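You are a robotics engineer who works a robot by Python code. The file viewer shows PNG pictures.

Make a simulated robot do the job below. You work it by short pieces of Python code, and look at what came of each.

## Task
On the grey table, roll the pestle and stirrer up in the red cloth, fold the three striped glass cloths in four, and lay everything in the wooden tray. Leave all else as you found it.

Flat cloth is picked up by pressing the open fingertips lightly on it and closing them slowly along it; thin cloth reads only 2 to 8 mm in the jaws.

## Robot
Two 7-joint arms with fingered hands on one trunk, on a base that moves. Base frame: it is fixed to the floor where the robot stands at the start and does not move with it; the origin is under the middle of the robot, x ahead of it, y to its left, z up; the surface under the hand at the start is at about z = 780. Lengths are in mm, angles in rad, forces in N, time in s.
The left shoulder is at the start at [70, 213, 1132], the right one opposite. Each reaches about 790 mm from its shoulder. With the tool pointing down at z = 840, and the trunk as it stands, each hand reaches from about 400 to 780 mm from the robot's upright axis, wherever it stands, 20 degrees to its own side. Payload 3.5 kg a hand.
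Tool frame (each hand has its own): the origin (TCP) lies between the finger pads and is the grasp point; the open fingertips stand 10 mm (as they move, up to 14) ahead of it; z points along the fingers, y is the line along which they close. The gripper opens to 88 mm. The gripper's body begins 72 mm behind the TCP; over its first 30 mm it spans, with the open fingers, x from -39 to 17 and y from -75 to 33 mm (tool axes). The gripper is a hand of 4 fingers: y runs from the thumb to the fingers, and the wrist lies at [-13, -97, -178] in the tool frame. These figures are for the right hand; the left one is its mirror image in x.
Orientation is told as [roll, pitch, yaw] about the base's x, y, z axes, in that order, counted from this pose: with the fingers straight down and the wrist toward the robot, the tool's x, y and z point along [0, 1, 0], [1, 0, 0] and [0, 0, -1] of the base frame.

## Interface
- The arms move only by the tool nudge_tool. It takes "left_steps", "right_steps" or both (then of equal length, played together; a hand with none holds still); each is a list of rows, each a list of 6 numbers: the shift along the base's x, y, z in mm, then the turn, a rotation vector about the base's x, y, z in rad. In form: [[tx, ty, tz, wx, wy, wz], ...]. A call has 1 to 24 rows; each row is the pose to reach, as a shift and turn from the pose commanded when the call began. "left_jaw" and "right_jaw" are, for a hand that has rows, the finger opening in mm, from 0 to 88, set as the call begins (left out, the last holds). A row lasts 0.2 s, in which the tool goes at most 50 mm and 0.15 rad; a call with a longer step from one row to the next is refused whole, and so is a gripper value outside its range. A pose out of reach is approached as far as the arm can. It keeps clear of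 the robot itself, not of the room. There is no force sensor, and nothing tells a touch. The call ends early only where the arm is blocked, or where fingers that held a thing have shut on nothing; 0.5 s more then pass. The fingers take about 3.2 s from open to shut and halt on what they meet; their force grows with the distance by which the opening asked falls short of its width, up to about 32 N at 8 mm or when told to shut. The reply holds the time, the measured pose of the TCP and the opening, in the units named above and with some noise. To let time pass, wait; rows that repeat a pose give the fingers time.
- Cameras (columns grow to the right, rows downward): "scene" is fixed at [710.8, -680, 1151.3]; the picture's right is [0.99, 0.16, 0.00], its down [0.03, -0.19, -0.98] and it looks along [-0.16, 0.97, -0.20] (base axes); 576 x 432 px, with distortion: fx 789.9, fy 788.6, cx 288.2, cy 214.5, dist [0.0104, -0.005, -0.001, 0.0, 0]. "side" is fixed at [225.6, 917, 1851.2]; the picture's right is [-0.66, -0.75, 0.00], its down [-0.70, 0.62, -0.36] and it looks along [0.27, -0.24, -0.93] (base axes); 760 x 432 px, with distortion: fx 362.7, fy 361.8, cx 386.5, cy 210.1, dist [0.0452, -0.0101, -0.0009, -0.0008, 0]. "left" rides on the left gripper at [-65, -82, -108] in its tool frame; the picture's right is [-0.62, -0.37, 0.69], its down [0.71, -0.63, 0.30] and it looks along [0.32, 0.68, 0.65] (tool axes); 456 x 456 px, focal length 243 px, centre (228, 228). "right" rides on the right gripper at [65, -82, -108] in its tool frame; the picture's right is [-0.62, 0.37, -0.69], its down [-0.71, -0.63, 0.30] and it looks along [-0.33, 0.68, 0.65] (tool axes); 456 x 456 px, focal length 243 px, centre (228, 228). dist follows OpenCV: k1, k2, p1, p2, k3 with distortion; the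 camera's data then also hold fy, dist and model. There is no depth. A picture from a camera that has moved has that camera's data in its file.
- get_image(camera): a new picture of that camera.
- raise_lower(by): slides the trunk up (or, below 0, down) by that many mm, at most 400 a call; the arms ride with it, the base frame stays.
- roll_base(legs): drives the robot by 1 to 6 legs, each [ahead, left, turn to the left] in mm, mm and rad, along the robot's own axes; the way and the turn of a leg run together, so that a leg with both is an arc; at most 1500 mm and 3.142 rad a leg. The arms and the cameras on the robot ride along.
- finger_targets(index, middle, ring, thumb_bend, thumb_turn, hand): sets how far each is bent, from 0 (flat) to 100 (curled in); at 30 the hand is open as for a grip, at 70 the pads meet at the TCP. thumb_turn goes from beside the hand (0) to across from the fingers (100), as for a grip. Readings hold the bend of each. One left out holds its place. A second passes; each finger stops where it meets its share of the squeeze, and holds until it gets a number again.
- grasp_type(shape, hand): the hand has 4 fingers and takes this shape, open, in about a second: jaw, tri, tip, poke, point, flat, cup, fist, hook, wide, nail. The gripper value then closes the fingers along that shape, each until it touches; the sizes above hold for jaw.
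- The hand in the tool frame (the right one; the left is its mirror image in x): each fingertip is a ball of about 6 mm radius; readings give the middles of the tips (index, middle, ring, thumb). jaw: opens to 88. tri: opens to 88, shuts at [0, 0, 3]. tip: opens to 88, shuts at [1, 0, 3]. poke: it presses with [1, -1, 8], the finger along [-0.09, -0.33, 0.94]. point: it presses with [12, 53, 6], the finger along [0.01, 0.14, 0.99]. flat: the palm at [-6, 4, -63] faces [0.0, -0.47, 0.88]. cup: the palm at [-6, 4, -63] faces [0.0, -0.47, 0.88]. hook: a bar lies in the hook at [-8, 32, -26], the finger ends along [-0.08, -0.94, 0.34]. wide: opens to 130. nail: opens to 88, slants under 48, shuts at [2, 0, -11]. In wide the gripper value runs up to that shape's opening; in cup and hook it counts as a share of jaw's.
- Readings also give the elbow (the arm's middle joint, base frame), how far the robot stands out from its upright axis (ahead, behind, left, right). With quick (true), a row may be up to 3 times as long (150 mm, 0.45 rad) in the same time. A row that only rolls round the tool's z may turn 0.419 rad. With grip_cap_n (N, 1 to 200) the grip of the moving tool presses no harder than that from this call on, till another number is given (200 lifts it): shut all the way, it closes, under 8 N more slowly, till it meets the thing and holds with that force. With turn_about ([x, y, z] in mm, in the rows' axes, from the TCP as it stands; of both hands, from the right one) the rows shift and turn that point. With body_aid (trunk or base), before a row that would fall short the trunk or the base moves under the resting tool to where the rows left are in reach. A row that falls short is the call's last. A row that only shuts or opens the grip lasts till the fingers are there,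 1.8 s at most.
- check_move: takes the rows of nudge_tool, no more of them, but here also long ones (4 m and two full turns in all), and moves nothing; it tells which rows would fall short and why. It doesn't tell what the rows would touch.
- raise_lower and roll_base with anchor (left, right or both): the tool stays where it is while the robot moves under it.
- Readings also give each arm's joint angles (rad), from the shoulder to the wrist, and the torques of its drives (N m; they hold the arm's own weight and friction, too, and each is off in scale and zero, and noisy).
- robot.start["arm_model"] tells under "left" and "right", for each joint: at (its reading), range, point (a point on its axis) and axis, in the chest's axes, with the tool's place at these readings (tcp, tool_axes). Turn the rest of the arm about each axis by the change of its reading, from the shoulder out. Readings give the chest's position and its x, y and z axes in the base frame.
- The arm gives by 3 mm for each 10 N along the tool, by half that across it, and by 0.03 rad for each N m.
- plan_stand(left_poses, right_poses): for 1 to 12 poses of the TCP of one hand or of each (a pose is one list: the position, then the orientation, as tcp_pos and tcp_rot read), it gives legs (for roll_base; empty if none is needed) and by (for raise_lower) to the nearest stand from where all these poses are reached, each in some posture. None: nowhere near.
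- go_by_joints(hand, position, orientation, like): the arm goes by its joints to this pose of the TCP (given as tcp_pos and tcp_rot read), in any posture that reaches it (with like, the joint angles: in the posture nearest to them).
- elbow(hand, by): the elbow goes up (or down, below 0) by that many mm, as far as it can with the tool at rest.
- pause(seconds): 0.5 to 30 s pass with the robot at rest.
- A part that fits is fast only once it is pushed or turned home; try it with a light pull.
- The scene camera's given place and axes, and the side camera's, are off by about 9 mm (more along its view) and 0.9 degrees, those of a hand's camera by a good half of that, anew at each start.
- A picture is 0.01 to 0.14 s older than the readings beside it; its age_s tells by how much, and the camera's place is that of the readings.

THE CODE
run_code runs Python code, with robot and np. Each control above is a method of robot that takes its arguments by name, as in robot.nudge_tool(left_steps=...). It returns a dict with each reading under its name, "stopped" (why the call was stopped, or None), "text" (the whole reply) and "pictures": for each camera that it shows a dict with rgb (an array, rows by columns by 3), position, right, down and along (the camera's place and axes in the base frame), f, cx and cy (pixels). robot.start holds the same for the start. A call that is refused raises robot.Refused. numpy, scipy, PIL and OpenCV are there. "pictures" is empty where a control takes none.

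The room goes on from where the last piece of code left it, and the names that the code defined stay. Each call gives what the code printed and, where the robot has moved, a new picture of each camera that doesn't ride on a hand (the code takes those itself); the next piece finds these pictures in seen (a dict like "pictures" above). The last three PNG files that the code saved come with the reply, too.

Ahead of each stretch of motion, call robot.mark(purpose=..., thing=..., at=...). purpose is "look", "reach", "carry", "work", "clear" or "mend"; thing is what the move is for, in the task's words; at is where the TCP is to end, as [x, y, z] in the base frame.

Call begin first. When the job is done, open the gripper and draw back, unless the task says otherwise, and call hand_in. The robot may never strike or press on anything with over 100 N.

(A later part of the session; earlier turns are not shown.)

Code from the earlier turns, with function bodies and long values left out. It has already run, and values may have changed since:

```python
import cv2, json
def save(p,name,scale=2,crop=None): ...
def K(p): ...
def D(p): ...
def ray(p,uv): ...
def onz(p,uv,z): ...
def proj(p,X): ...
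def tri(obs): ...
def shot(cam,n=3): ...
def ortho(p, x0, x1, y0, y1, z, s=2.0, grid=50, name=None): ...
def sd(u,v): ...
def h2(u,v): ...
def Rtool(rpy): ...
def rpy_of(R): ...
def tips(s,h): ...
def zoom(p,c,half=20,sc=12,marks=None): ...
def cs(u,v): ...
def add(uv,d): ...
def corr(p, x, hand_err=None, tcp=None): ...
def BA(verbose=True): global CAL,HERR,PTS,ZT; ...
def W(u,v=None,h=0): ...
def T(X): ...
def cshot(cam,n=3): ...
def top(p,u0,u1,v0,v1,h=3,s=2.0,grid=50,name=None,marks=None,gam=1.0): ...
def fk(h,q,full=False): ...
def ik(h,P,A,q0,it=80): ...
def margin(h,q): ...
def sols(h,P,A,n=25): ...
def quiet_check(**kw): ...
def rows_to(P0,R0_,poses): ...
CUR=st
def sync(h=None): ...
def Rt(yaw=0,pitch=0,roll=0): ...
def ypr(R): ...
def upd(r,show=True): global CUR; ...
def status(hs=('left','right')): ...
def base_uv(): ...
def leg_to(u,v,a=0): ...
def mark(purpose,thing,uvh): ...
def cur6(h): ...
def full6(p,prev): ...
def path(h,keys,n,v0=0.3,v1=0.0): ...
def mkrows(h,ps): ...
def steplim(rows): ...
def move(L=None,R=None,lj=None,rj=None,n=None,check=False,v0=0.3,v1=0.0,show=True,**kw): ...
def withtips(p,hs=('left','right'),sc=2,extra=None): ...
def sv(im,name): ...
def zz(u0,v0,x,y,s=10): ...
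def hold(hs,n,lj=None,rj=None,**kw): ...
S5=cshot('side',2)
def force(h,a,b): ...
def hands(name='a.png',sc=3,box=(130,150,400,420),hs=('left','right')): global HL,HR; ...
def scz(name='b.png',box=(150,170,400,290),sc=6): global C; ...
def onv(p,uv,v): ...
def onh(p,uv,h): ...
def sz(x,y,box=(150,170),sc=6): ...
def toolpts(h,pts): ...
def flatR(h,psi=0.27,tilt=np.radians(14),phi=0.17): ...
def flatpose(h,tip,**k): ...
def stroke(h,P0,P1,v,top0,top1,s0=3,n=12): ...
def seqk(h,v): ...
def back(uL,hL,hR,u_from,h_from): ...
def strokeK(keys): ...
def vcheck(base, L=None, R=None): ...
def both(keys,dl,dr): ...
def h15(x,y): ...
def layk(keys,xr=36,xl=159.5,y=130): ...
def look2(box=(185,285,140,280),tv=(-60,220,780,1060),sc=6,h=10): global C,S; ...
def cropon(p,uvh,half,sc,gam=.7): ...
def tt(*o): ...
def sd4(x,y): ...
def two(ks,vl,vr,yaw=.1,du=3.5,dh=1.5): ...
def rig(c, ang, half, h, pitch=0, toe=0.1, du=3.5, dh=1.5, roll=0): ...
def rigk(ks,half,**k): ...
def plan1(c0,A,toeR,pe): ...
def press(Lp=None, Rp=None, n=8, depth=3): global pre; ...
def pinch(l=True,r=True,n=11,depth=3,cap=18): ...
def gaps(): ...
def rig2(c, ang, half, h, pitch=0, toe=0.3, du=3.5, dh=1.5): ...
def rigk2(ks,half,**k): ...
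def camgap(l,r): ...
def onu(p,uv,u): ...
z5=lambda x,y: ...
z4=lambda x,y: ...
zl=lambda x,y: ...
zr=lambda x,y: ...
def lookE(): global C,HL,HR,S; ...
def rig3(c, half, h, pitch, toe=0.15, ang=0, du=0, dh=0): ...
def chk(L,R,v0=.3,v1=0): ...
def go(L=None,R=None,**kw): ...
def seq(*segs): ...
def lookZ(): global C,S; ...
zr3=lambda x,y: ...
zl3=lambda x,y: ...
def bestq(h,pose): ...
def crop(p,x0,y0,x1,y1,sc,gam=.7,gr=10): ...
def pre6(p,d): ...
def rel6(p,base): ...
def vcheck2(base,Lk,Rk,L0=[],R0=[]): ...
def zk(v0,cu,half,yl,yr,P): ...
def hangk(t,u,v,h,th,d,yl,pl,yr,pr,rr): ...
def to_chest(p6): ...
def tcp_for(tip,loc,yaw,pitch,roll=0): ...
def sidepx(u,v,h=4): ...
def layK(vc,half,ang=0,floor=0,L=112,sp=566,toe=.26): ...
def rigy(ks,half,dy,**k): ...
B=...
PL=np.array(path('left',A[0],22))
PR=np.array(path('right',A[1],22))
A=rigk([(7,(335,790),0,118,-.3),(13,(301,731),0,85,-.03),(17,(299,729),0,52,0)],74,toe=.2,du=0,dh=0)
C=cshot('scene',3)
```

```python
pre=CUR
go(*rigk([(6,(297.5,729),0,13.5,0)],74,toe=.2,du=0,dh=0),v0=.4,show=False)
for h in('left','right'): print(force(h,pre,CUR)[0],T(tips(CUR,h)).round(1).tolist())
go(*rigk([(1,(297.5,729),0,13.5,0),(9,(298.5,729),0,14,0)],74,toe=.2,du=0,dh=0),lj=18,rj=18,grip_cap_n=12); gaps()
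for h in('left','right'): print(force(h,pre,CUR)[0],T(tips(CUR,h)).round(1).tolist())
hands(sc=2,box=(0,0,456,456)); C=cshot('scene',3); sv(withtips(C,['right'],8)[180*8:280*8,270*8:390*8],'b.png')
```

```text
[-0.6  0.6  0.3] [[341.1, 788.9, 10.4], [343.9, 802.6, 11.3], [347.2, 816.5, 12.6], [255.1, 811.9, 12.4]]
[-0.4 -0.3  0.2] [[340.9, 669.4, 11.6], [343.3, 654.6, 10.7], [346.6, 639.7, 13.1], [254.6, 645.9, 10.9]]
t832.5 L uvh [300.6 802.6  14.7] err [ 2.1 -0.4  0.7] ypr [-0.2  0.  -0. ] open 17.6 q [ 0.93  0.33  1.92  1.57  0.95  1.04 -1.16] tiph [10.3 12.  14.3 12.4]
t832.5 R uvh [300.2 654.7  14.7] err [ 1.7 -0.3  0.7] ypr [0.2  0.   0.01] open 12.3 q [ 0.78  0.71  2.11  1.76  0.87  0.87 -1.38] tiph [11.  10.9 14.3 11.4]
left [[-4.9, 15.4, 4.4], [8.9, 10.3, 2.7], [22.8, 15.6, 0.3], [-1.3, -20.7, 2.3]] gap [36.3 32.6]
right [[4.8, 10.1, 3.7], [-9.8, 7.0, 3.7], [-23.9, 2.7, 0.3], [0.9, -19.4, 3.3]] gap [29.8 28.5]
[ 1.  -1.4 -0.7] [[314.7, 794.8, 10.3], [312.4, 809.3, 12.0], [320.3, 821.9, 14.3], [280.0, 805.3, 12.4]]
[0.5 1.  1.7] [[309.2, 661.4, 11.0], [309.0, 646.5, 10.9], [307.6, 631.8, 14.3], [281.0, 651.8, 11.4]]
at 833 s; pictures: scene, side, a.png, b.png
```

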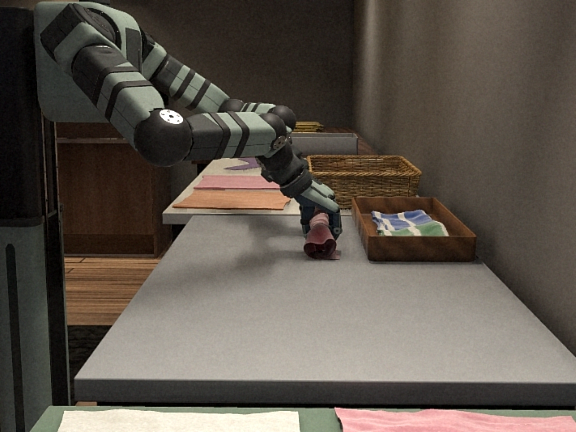

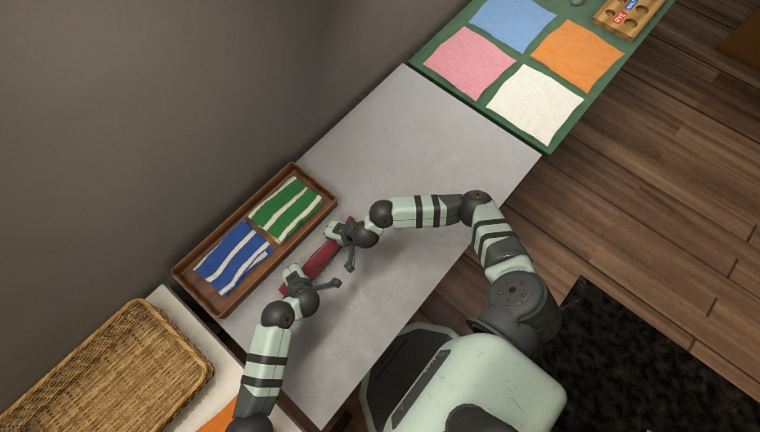

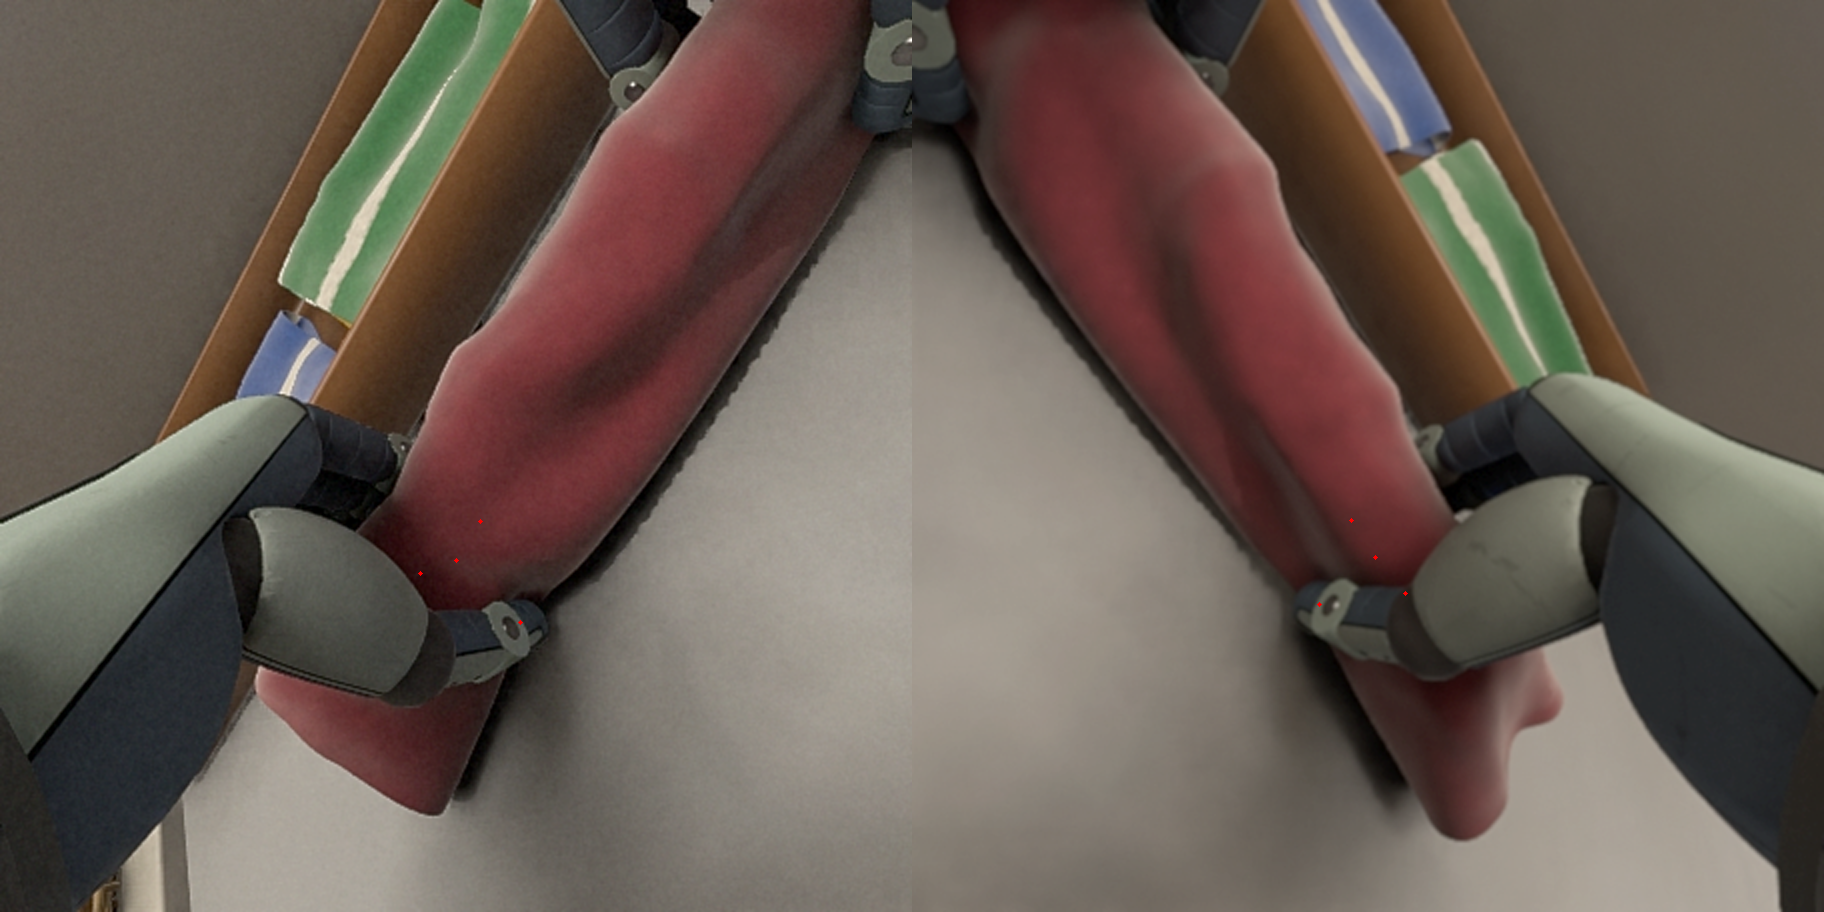

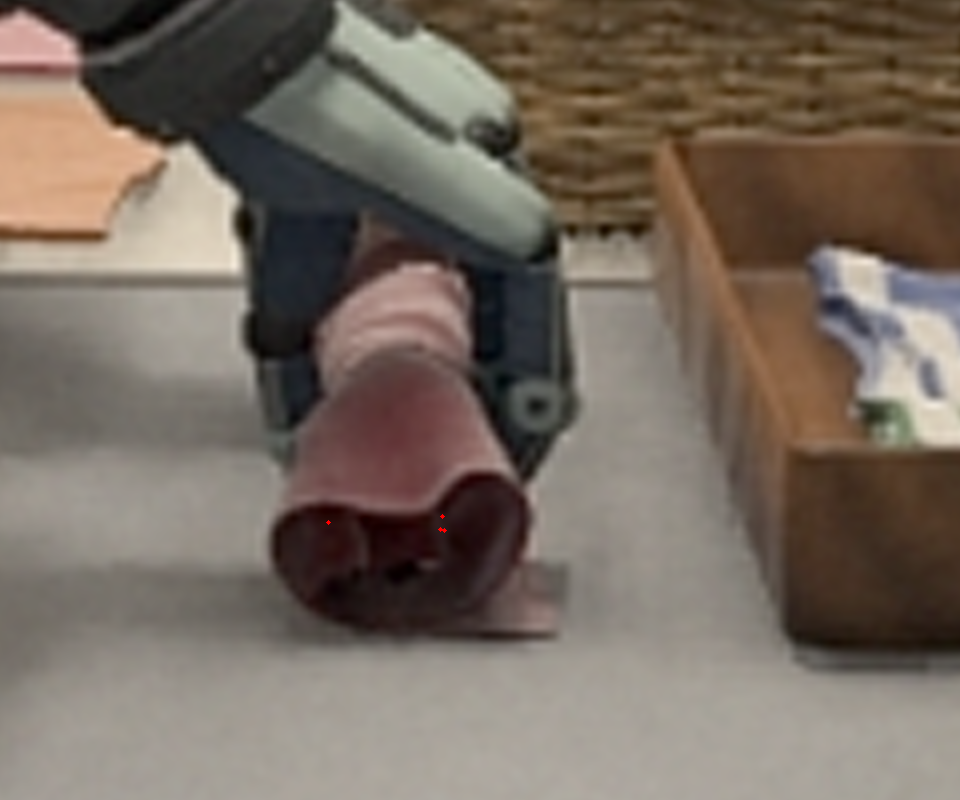

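```python
mark('carry','red cloth',(442,716,30))
go(*rigk([(2,(298.5,729),0,14,0),(7,(298,729),0,40,0),(15,(300,733),0,115,0)],74,toe=.2,du=0,dh=0),lj=13,rj=13,v1=.3); gaps()
hands(sc=2,box=(0,0,456,456)); C=cshot('scene',3); sv(withtips(C,['right'],7)[130*7:280*7,260*7:400*7],'b.png')
```

```text
t836.3 L uvh [302.8 807.3 115.5] err [2.8 0.3 0.5] ypr [-0.2 -0.  -0. ] open 9.0 q [ 1.24  0.3   1.9   1.68  1.46  0.87 -0.61] tiph [111.9 112.5 114.9 112.6]
t836.3 R uvh [301.7 658.8 114.7] err [ 1.7 -0.2 -0.3] ypr [0.2 0.  0. ] open 13.2 q [ 1.18  0.72  1.97  1.9   1.3   0.72 -0.86] tiph [110.4 111.9 115.  111.4]
left [[-4.6, 10.5, 3.7], [9.5, 8.2, 3.0], [22.8, 10.4, 0.6], [-0.6, -17.0, 2.8]] gap [27.8 27.1]
right [[5.5, 12.7, 4.3], [-9.5, 13.1, 2.7], [-24.3, 13.3, -0.4], [0.3, -14.5, 3.3]] gap [27.7 29.3]
at 838 s; pictures: scene, side, a.png, b.png
```

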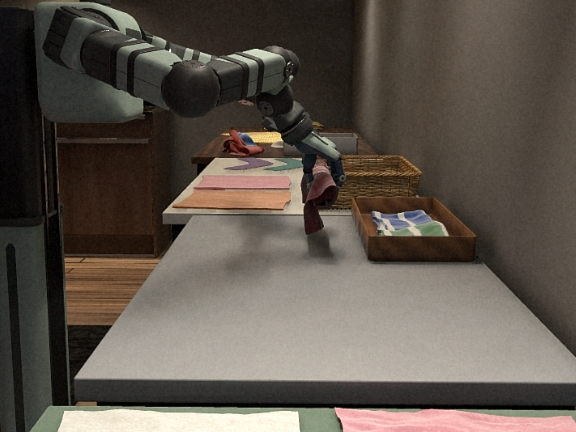

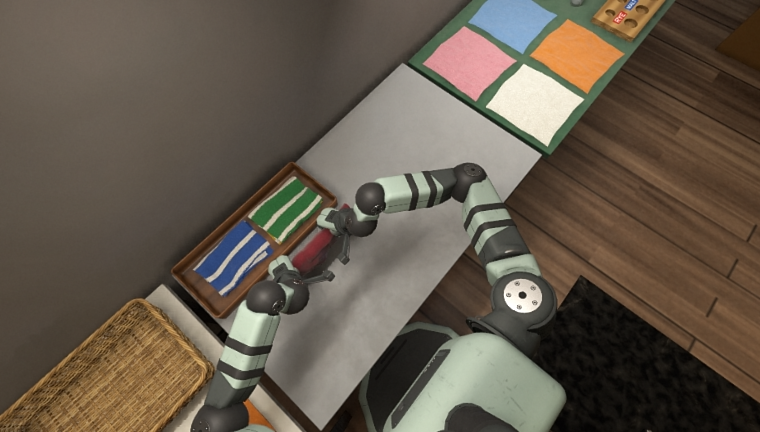

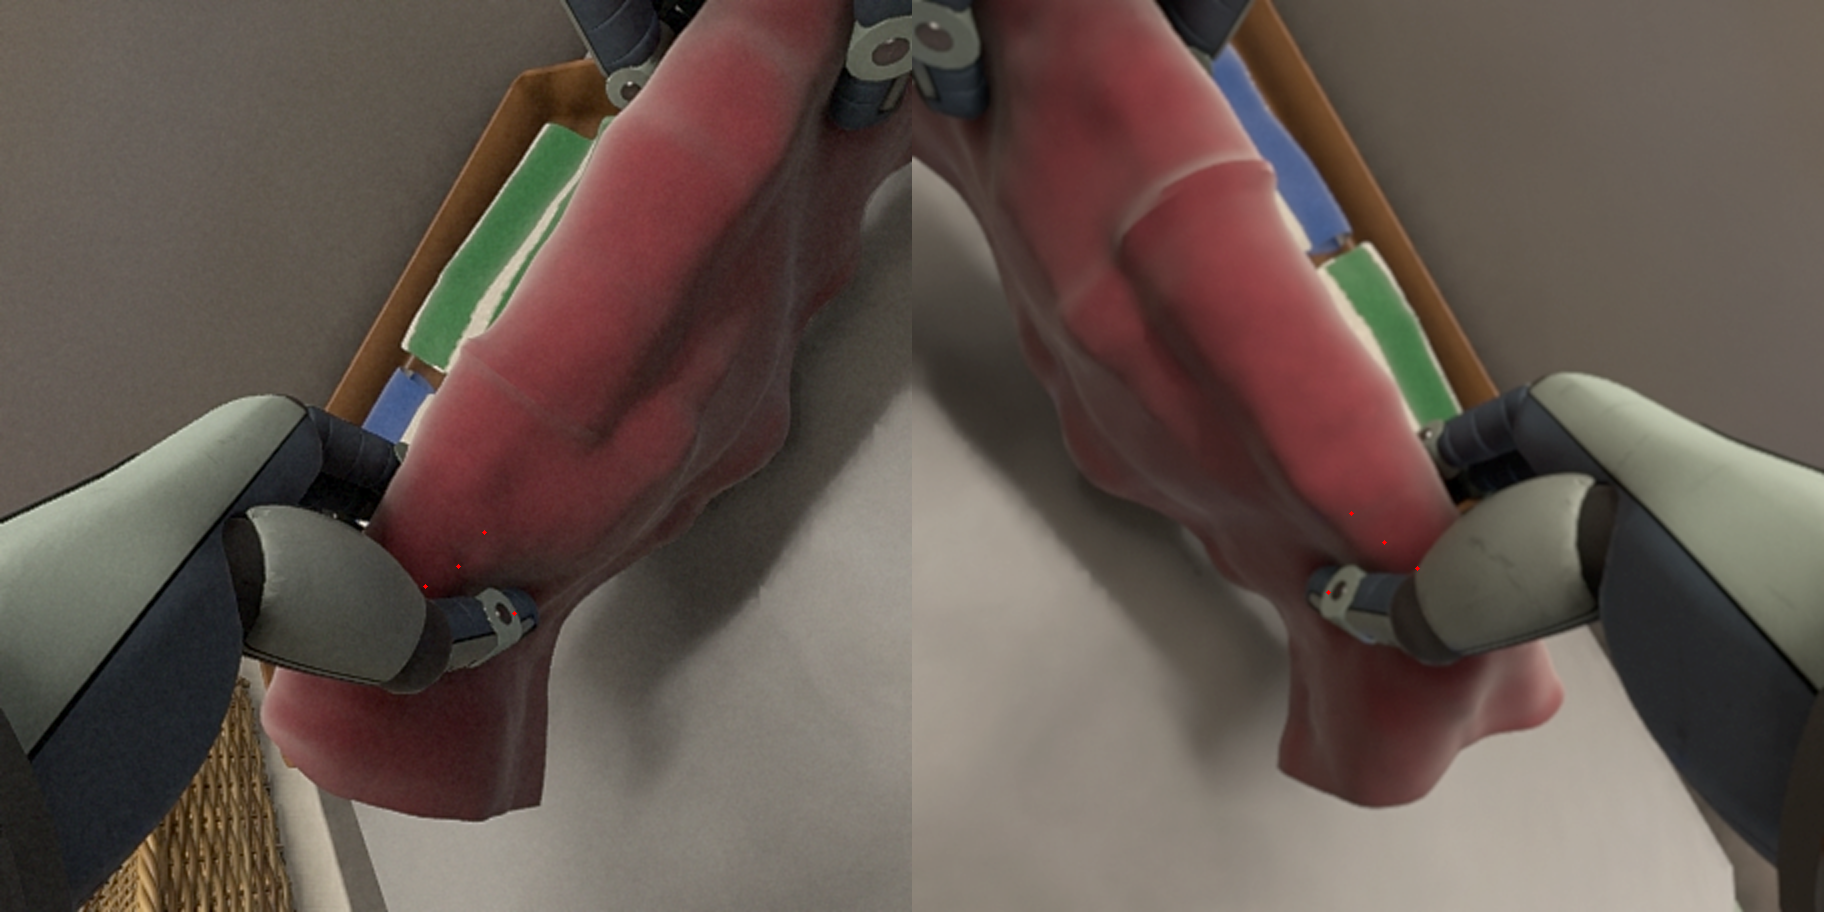

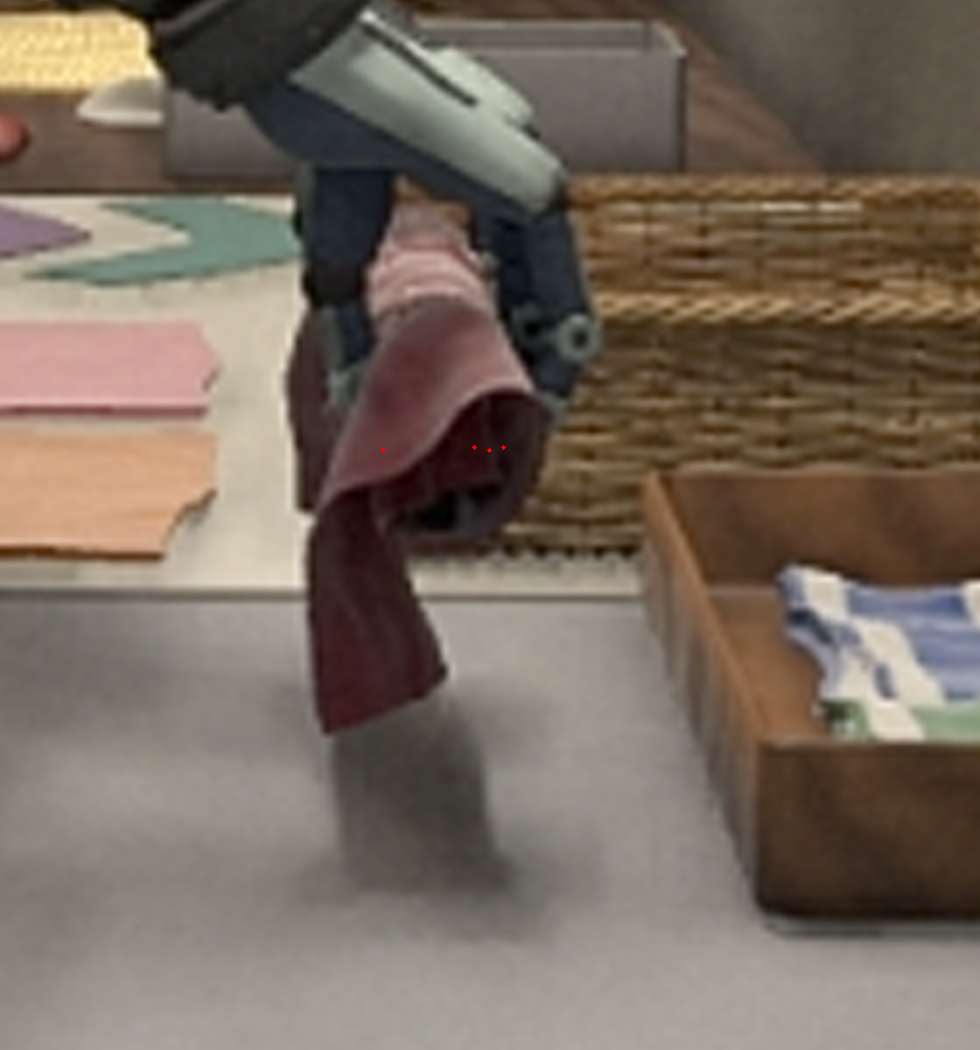

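```python
print(onv(C,(306.9,234.7),580),onv(C,(323.5,226),650))
A=rigk([(4,(335,745),0,138,0),(11,(460,782),0,142,-.08),(16,(524,790),0,122,-.12),(19,(524,790),0,100,-.12)],74,toe=.2,du=0,dh=0)
B=rigk([(5,(496,790),0,72,-.08),(10,(462,790),0,45,-.03),(14,(448,790),0,33,0)],74,toe=.2,du=0,dh=-2)
print(seq(A,B))
go(*A,v0=.4,v1=.5); gaps()
hands(sc=2,box=(0,0,456,456)); C=cshot('scene',3); sv(withtips(C,['right'],7)[130*7:280*7,340*7:490*7],'b.png')
```

```text
[272.8 580.   46.5] [305.7 650.   49.3]
every row is in reach
t842.2 L uvh [529.  864.   99.8] err [ 5.  -0.  -0.2] ypr [-0.2  -0.12  0.  ] open 8.1 q [ 1.45 -0.12  1.35  0.19  0.66 -0.03 -1.35] tiph [ 96.9  97.8 100.5  95. ]
t842.2 R uvh [529.7 716.7  99.7] err [ 5.7  0.7 -0.3] ypr [ 0.19 -0.12  0.  ] open 13.7 q [ 1.44 -0.02  1.57  0.3   0.68  0.12 -1.51] tiph [ 98.2  98.6 101.6  95.9]
left [[-6.4, 10.1, 4.1], [9.5, 8.2, 3.0], [22.8, 10.4, 0.6], [-0.6, -17.0, 2.8]] gap [27.7 27.1]
right [[4.3, 12.1, 3.0], [-9.5, 13.1, 2.7], [-24.3, 13.3, -0.4], [-1.5, -14.3, 2.1]] gap [27.  28.6]
at 843 s; pictures: scene, side, a.png, b.png
```

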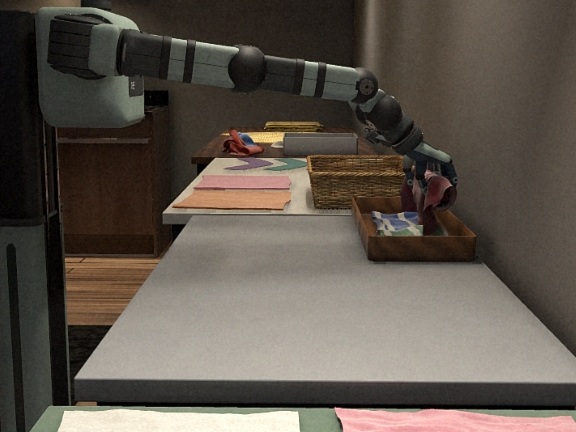

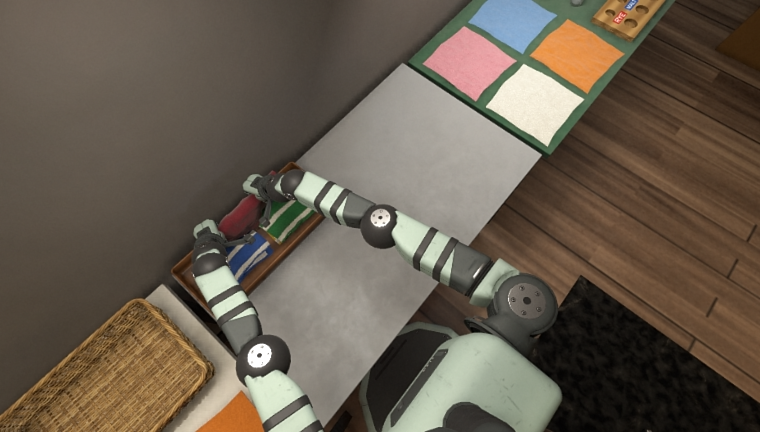

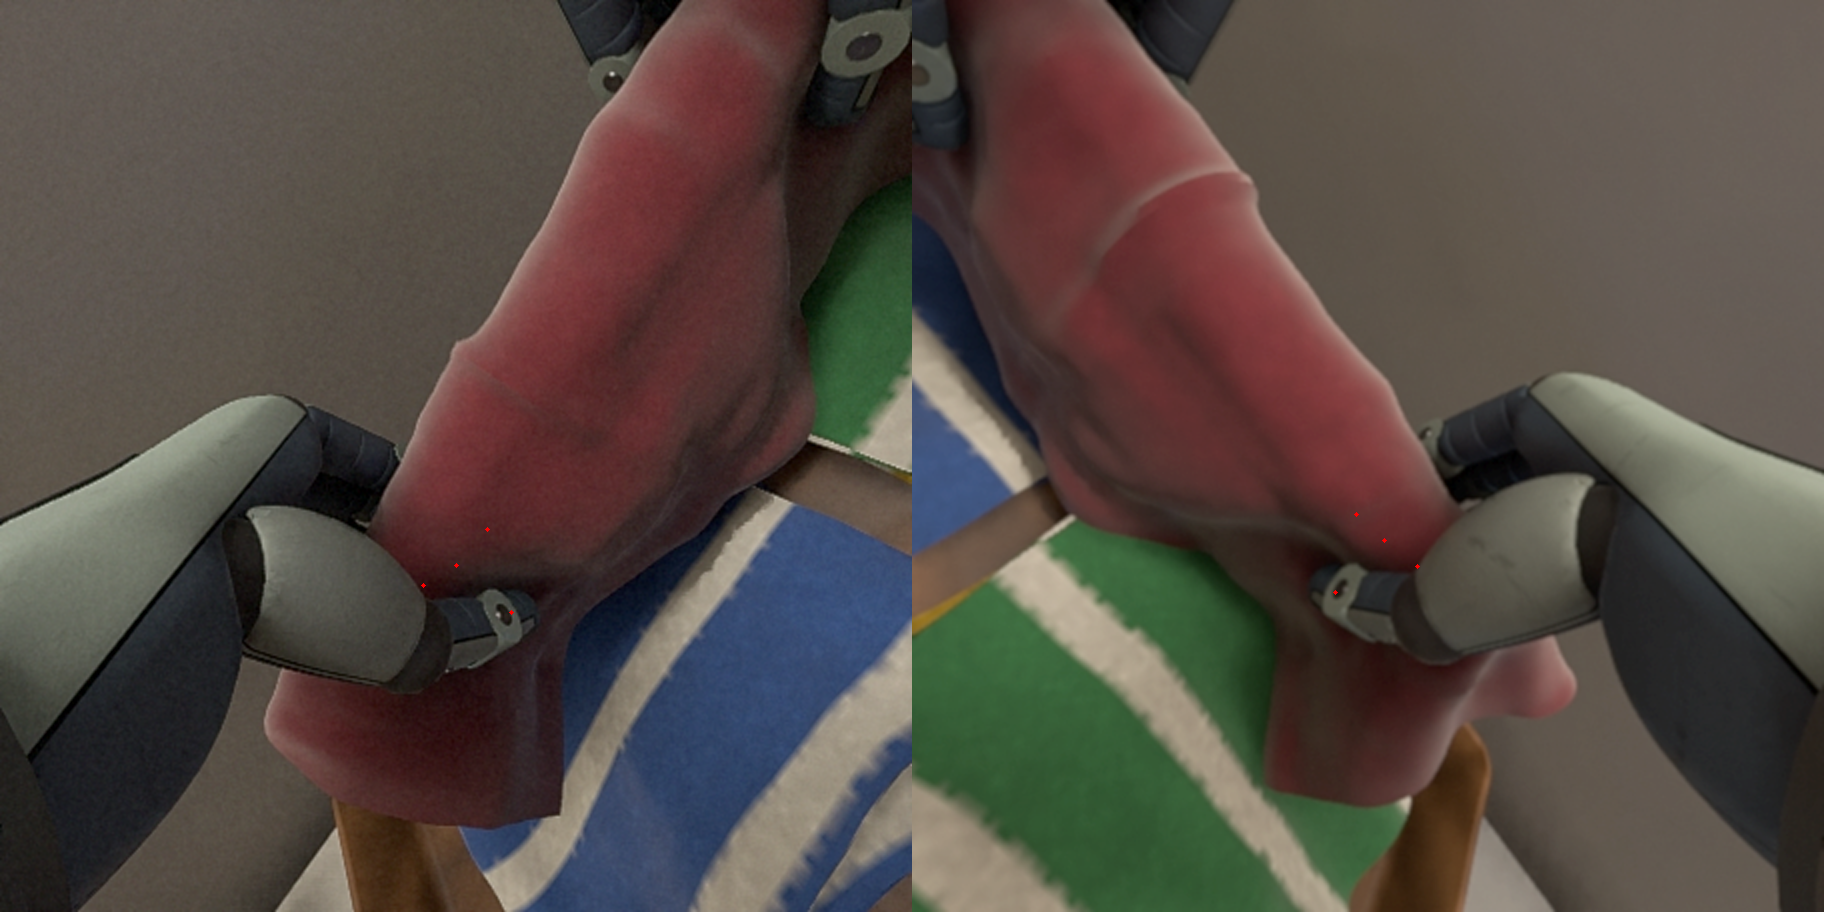

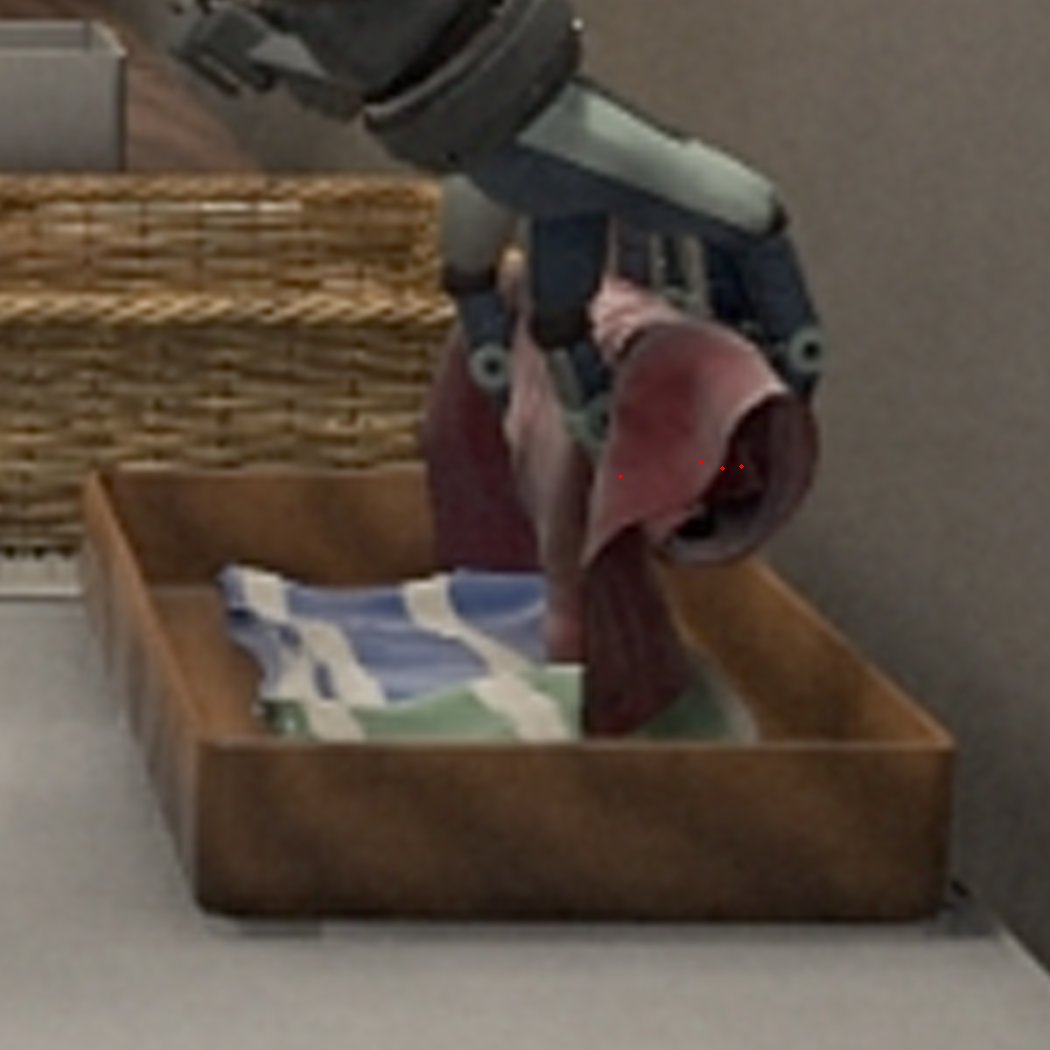

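```python
B=rigk([(5,(499,790),0,78,-.08),(10,(465,790),0,50,-.03),(15,(446,790),0,33,0)],74,toe=.2,du=0,dh=-2)
go(*B,v0=.5); gaps()
for h in('left','right'): print(T(tips(CUR,h)).round(1).tolist())
hands(sc=2,box=(0,0,456,456)); C=cshot('scene',3); sv(withtips(C,['right'],7)[150*7:280*7,330*7:490*7],'b.png'); S=cshot('side',3); top(S,360,620,540,1060,20,2.4,name='c.png',grid=20,gam=.7)
```

```text
t847.1 L uvh [448.1 864.3  31.1] err [2.1 0.3 0.1] ypr [-0.2   0.01 -0.  ] open 8.1 q [ 1.44  0.2   1.28  0.94  0.69  0.26 -1.04] tiph [27.  27.9 30.4 28.4]
t847.1 R uvh [447.7 715.9  36.4] err [ 1.7 -0.1  1.4] ypr [ 0.2 -0.   0. ] open 14.6 q [ 1.32  0.28  1.61  0.97  0.76  0.43 -1.29] tiph [33.5 33.7 36.7 33.8]
left [[-6.4, 10.1, 4.1], [9.5, 7.3, 3.1], [22.8, 10.4, 0.6], [-0.6, -17.0, 2.8]] gap [27.7 26.3]
right [[4.3, 12.1, 3.0], [-9.5, 13.1, 2.7], [-24.3, 13.3, -0.4], [-0.8, -13.0, 2.6]] gap [25.6 27.5]
[[456.8, 856.1, 27.0], [457.1, 872.2, 27.9], [462.8, 884.6, 30.4], [431.3, 867.1, 28.4]]
[[458.7, 722.5, 33.5], [462.4, 709.1, 33.7], [465.5, 694.6, 36.7], [435.1, 712.6, 33.8]]
at 847 s; pictures: scene, side, a.png, b.png, c.png
```

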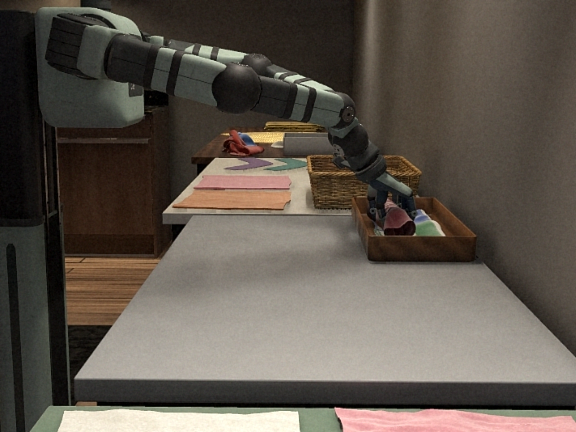

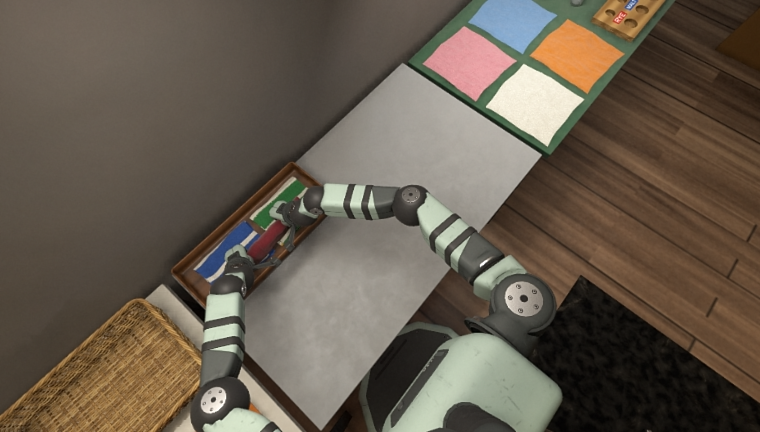

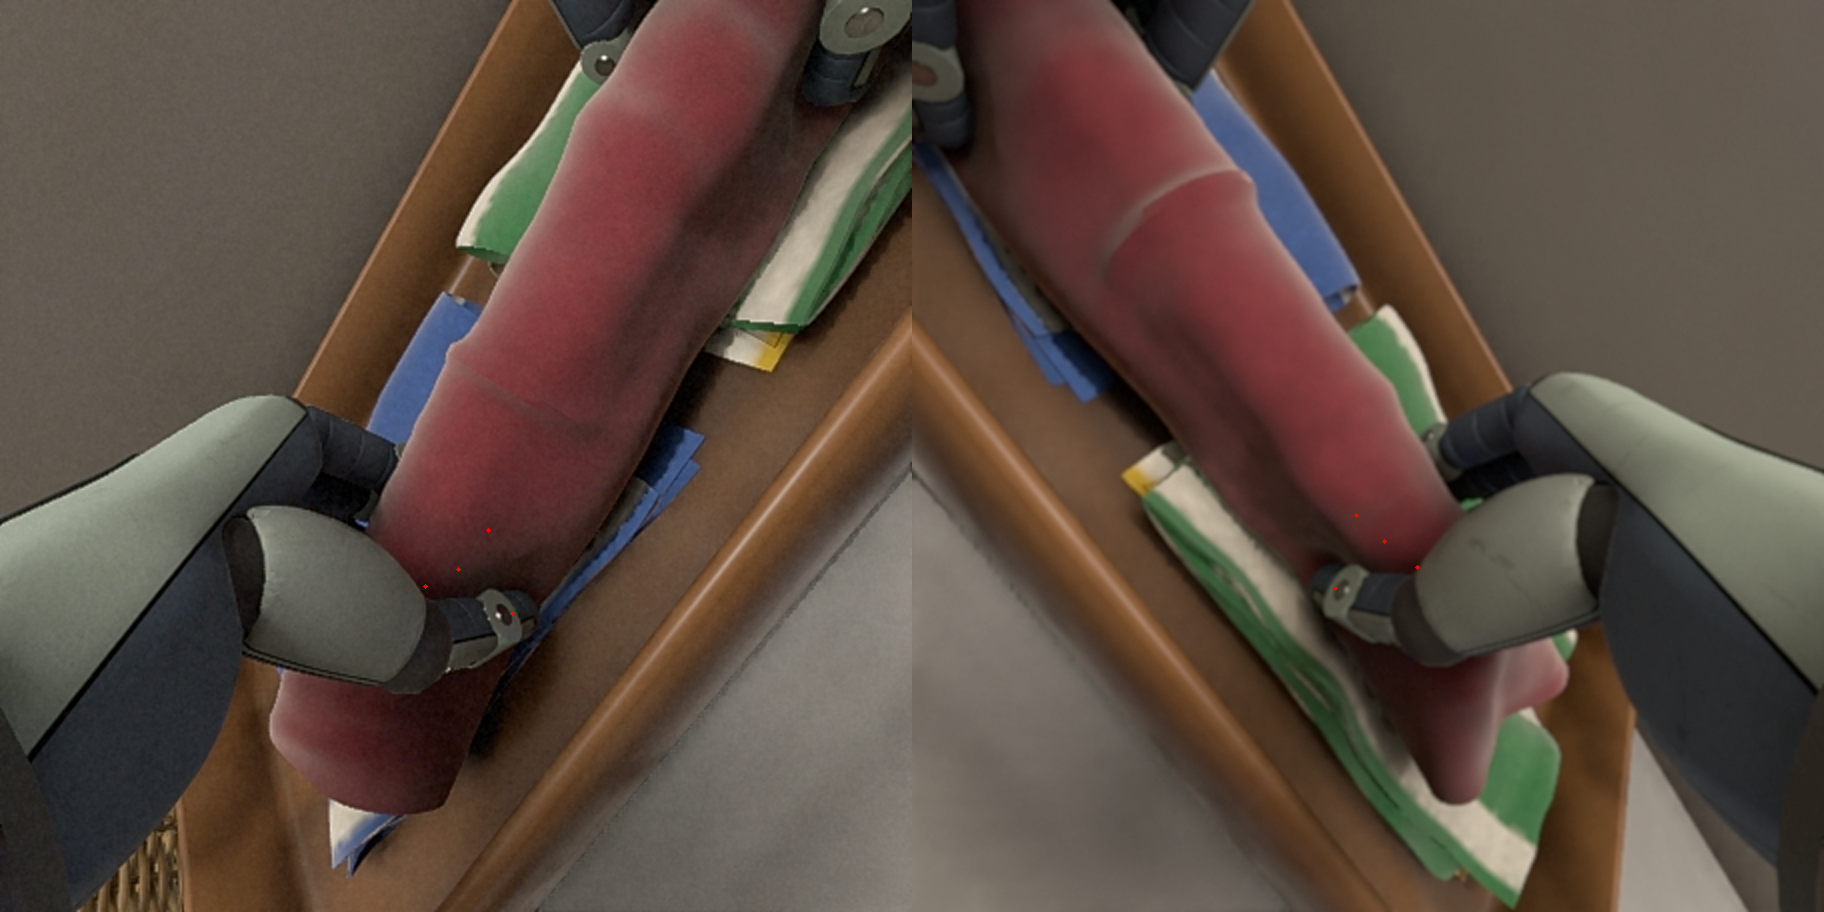

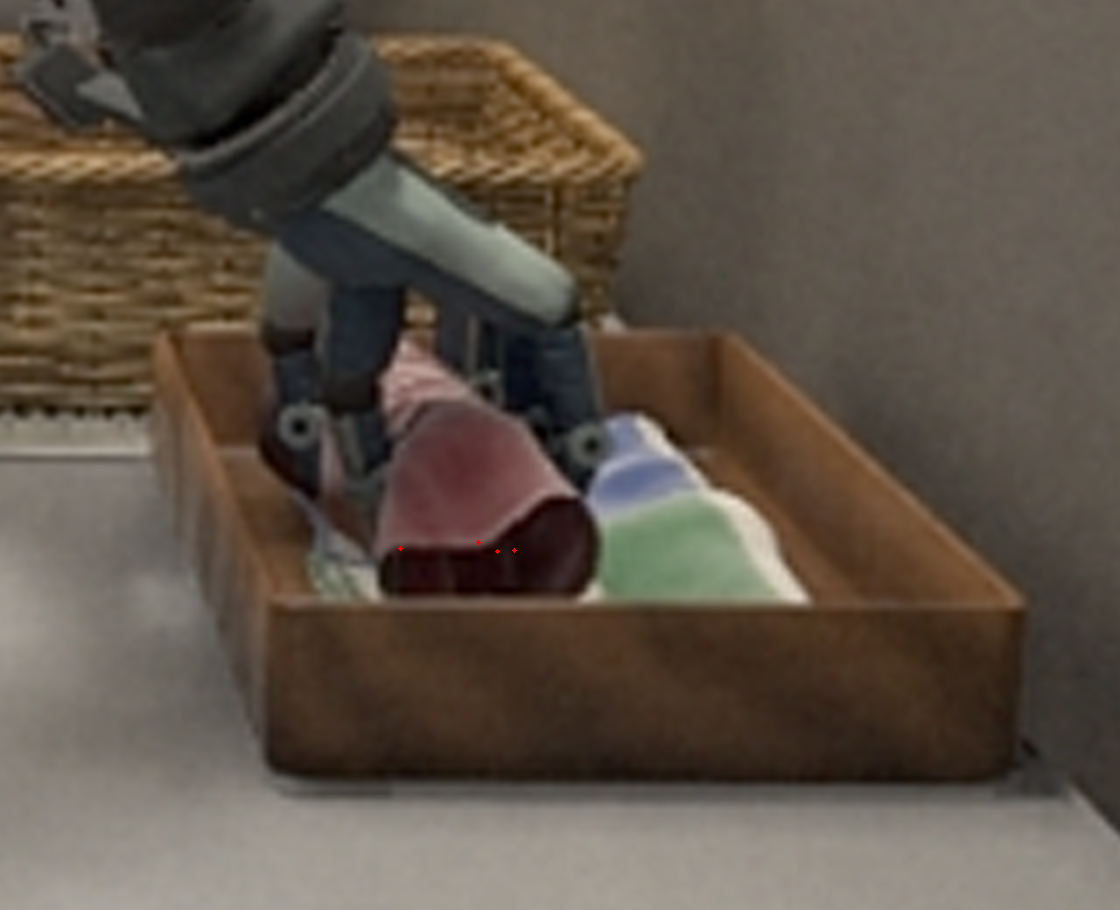

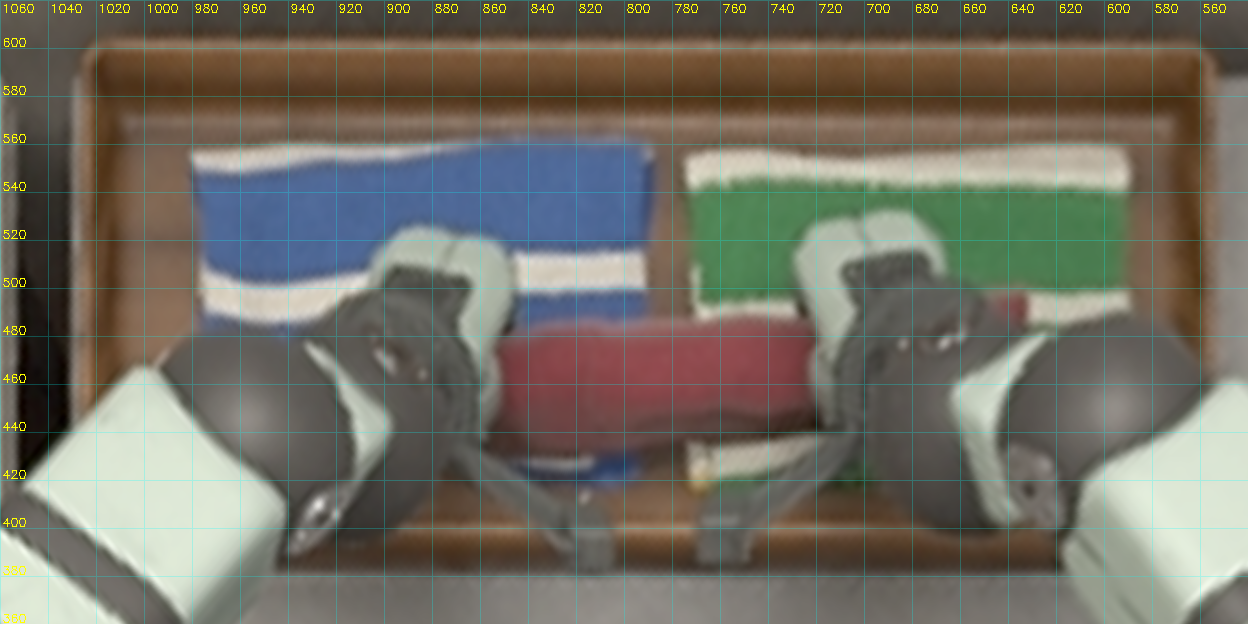

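```python
mark('clear','red cloth',(400,700,150))
go([(3,(446,864,26)),(10,(449,864,26))],[(3,(446,716,32)),(10,(449,716,33))],lj=62,rj=62); gaps()
hands(sc=2,box=(0,0,456,456)); C=cshot('scene',3); sv(withtips(C,['right'],7)[150*7:280*7,330*7:490*7],'b.png')
```

```text
t849.4 L uvh [449.8 863.7  25.9] err [ 0.8 -0.3 -0.1] ypr [-0.2   0.01 -0.  ] open 62.2 q [ 1.44  0.18  1.27  0.91  0.68  0.25 -1.05] tiph [21.8 22.2 25.8 24.8]
t849.4 R uvh [450.4 715.5  33.8] err [ 1.4 -0.5  0.8] ypr [ 0.2 -0.   0. ] open 60.5 q [ 1.32  0.27  1.6   0.94  0.75  0.41 -1.31] tiph [31.2 31.1 33.5 31.7]
left [[-4.9, 36.7, 3.9], [9.2, 36.8, 3.4], [23.3, 37.5, -0.2], [0.3, -38.2, 1.4]] gap [75.1 75.6]
right [[5.0, 36.3, 2.8], [-9.6, 36.4, 2.8], [-23.1, 37.2, 0.4], [-0.1, -38.7, 1.9]] gap [75.2 75.7]
at 849 s; pictures: scene, side, a.png, b.png
```

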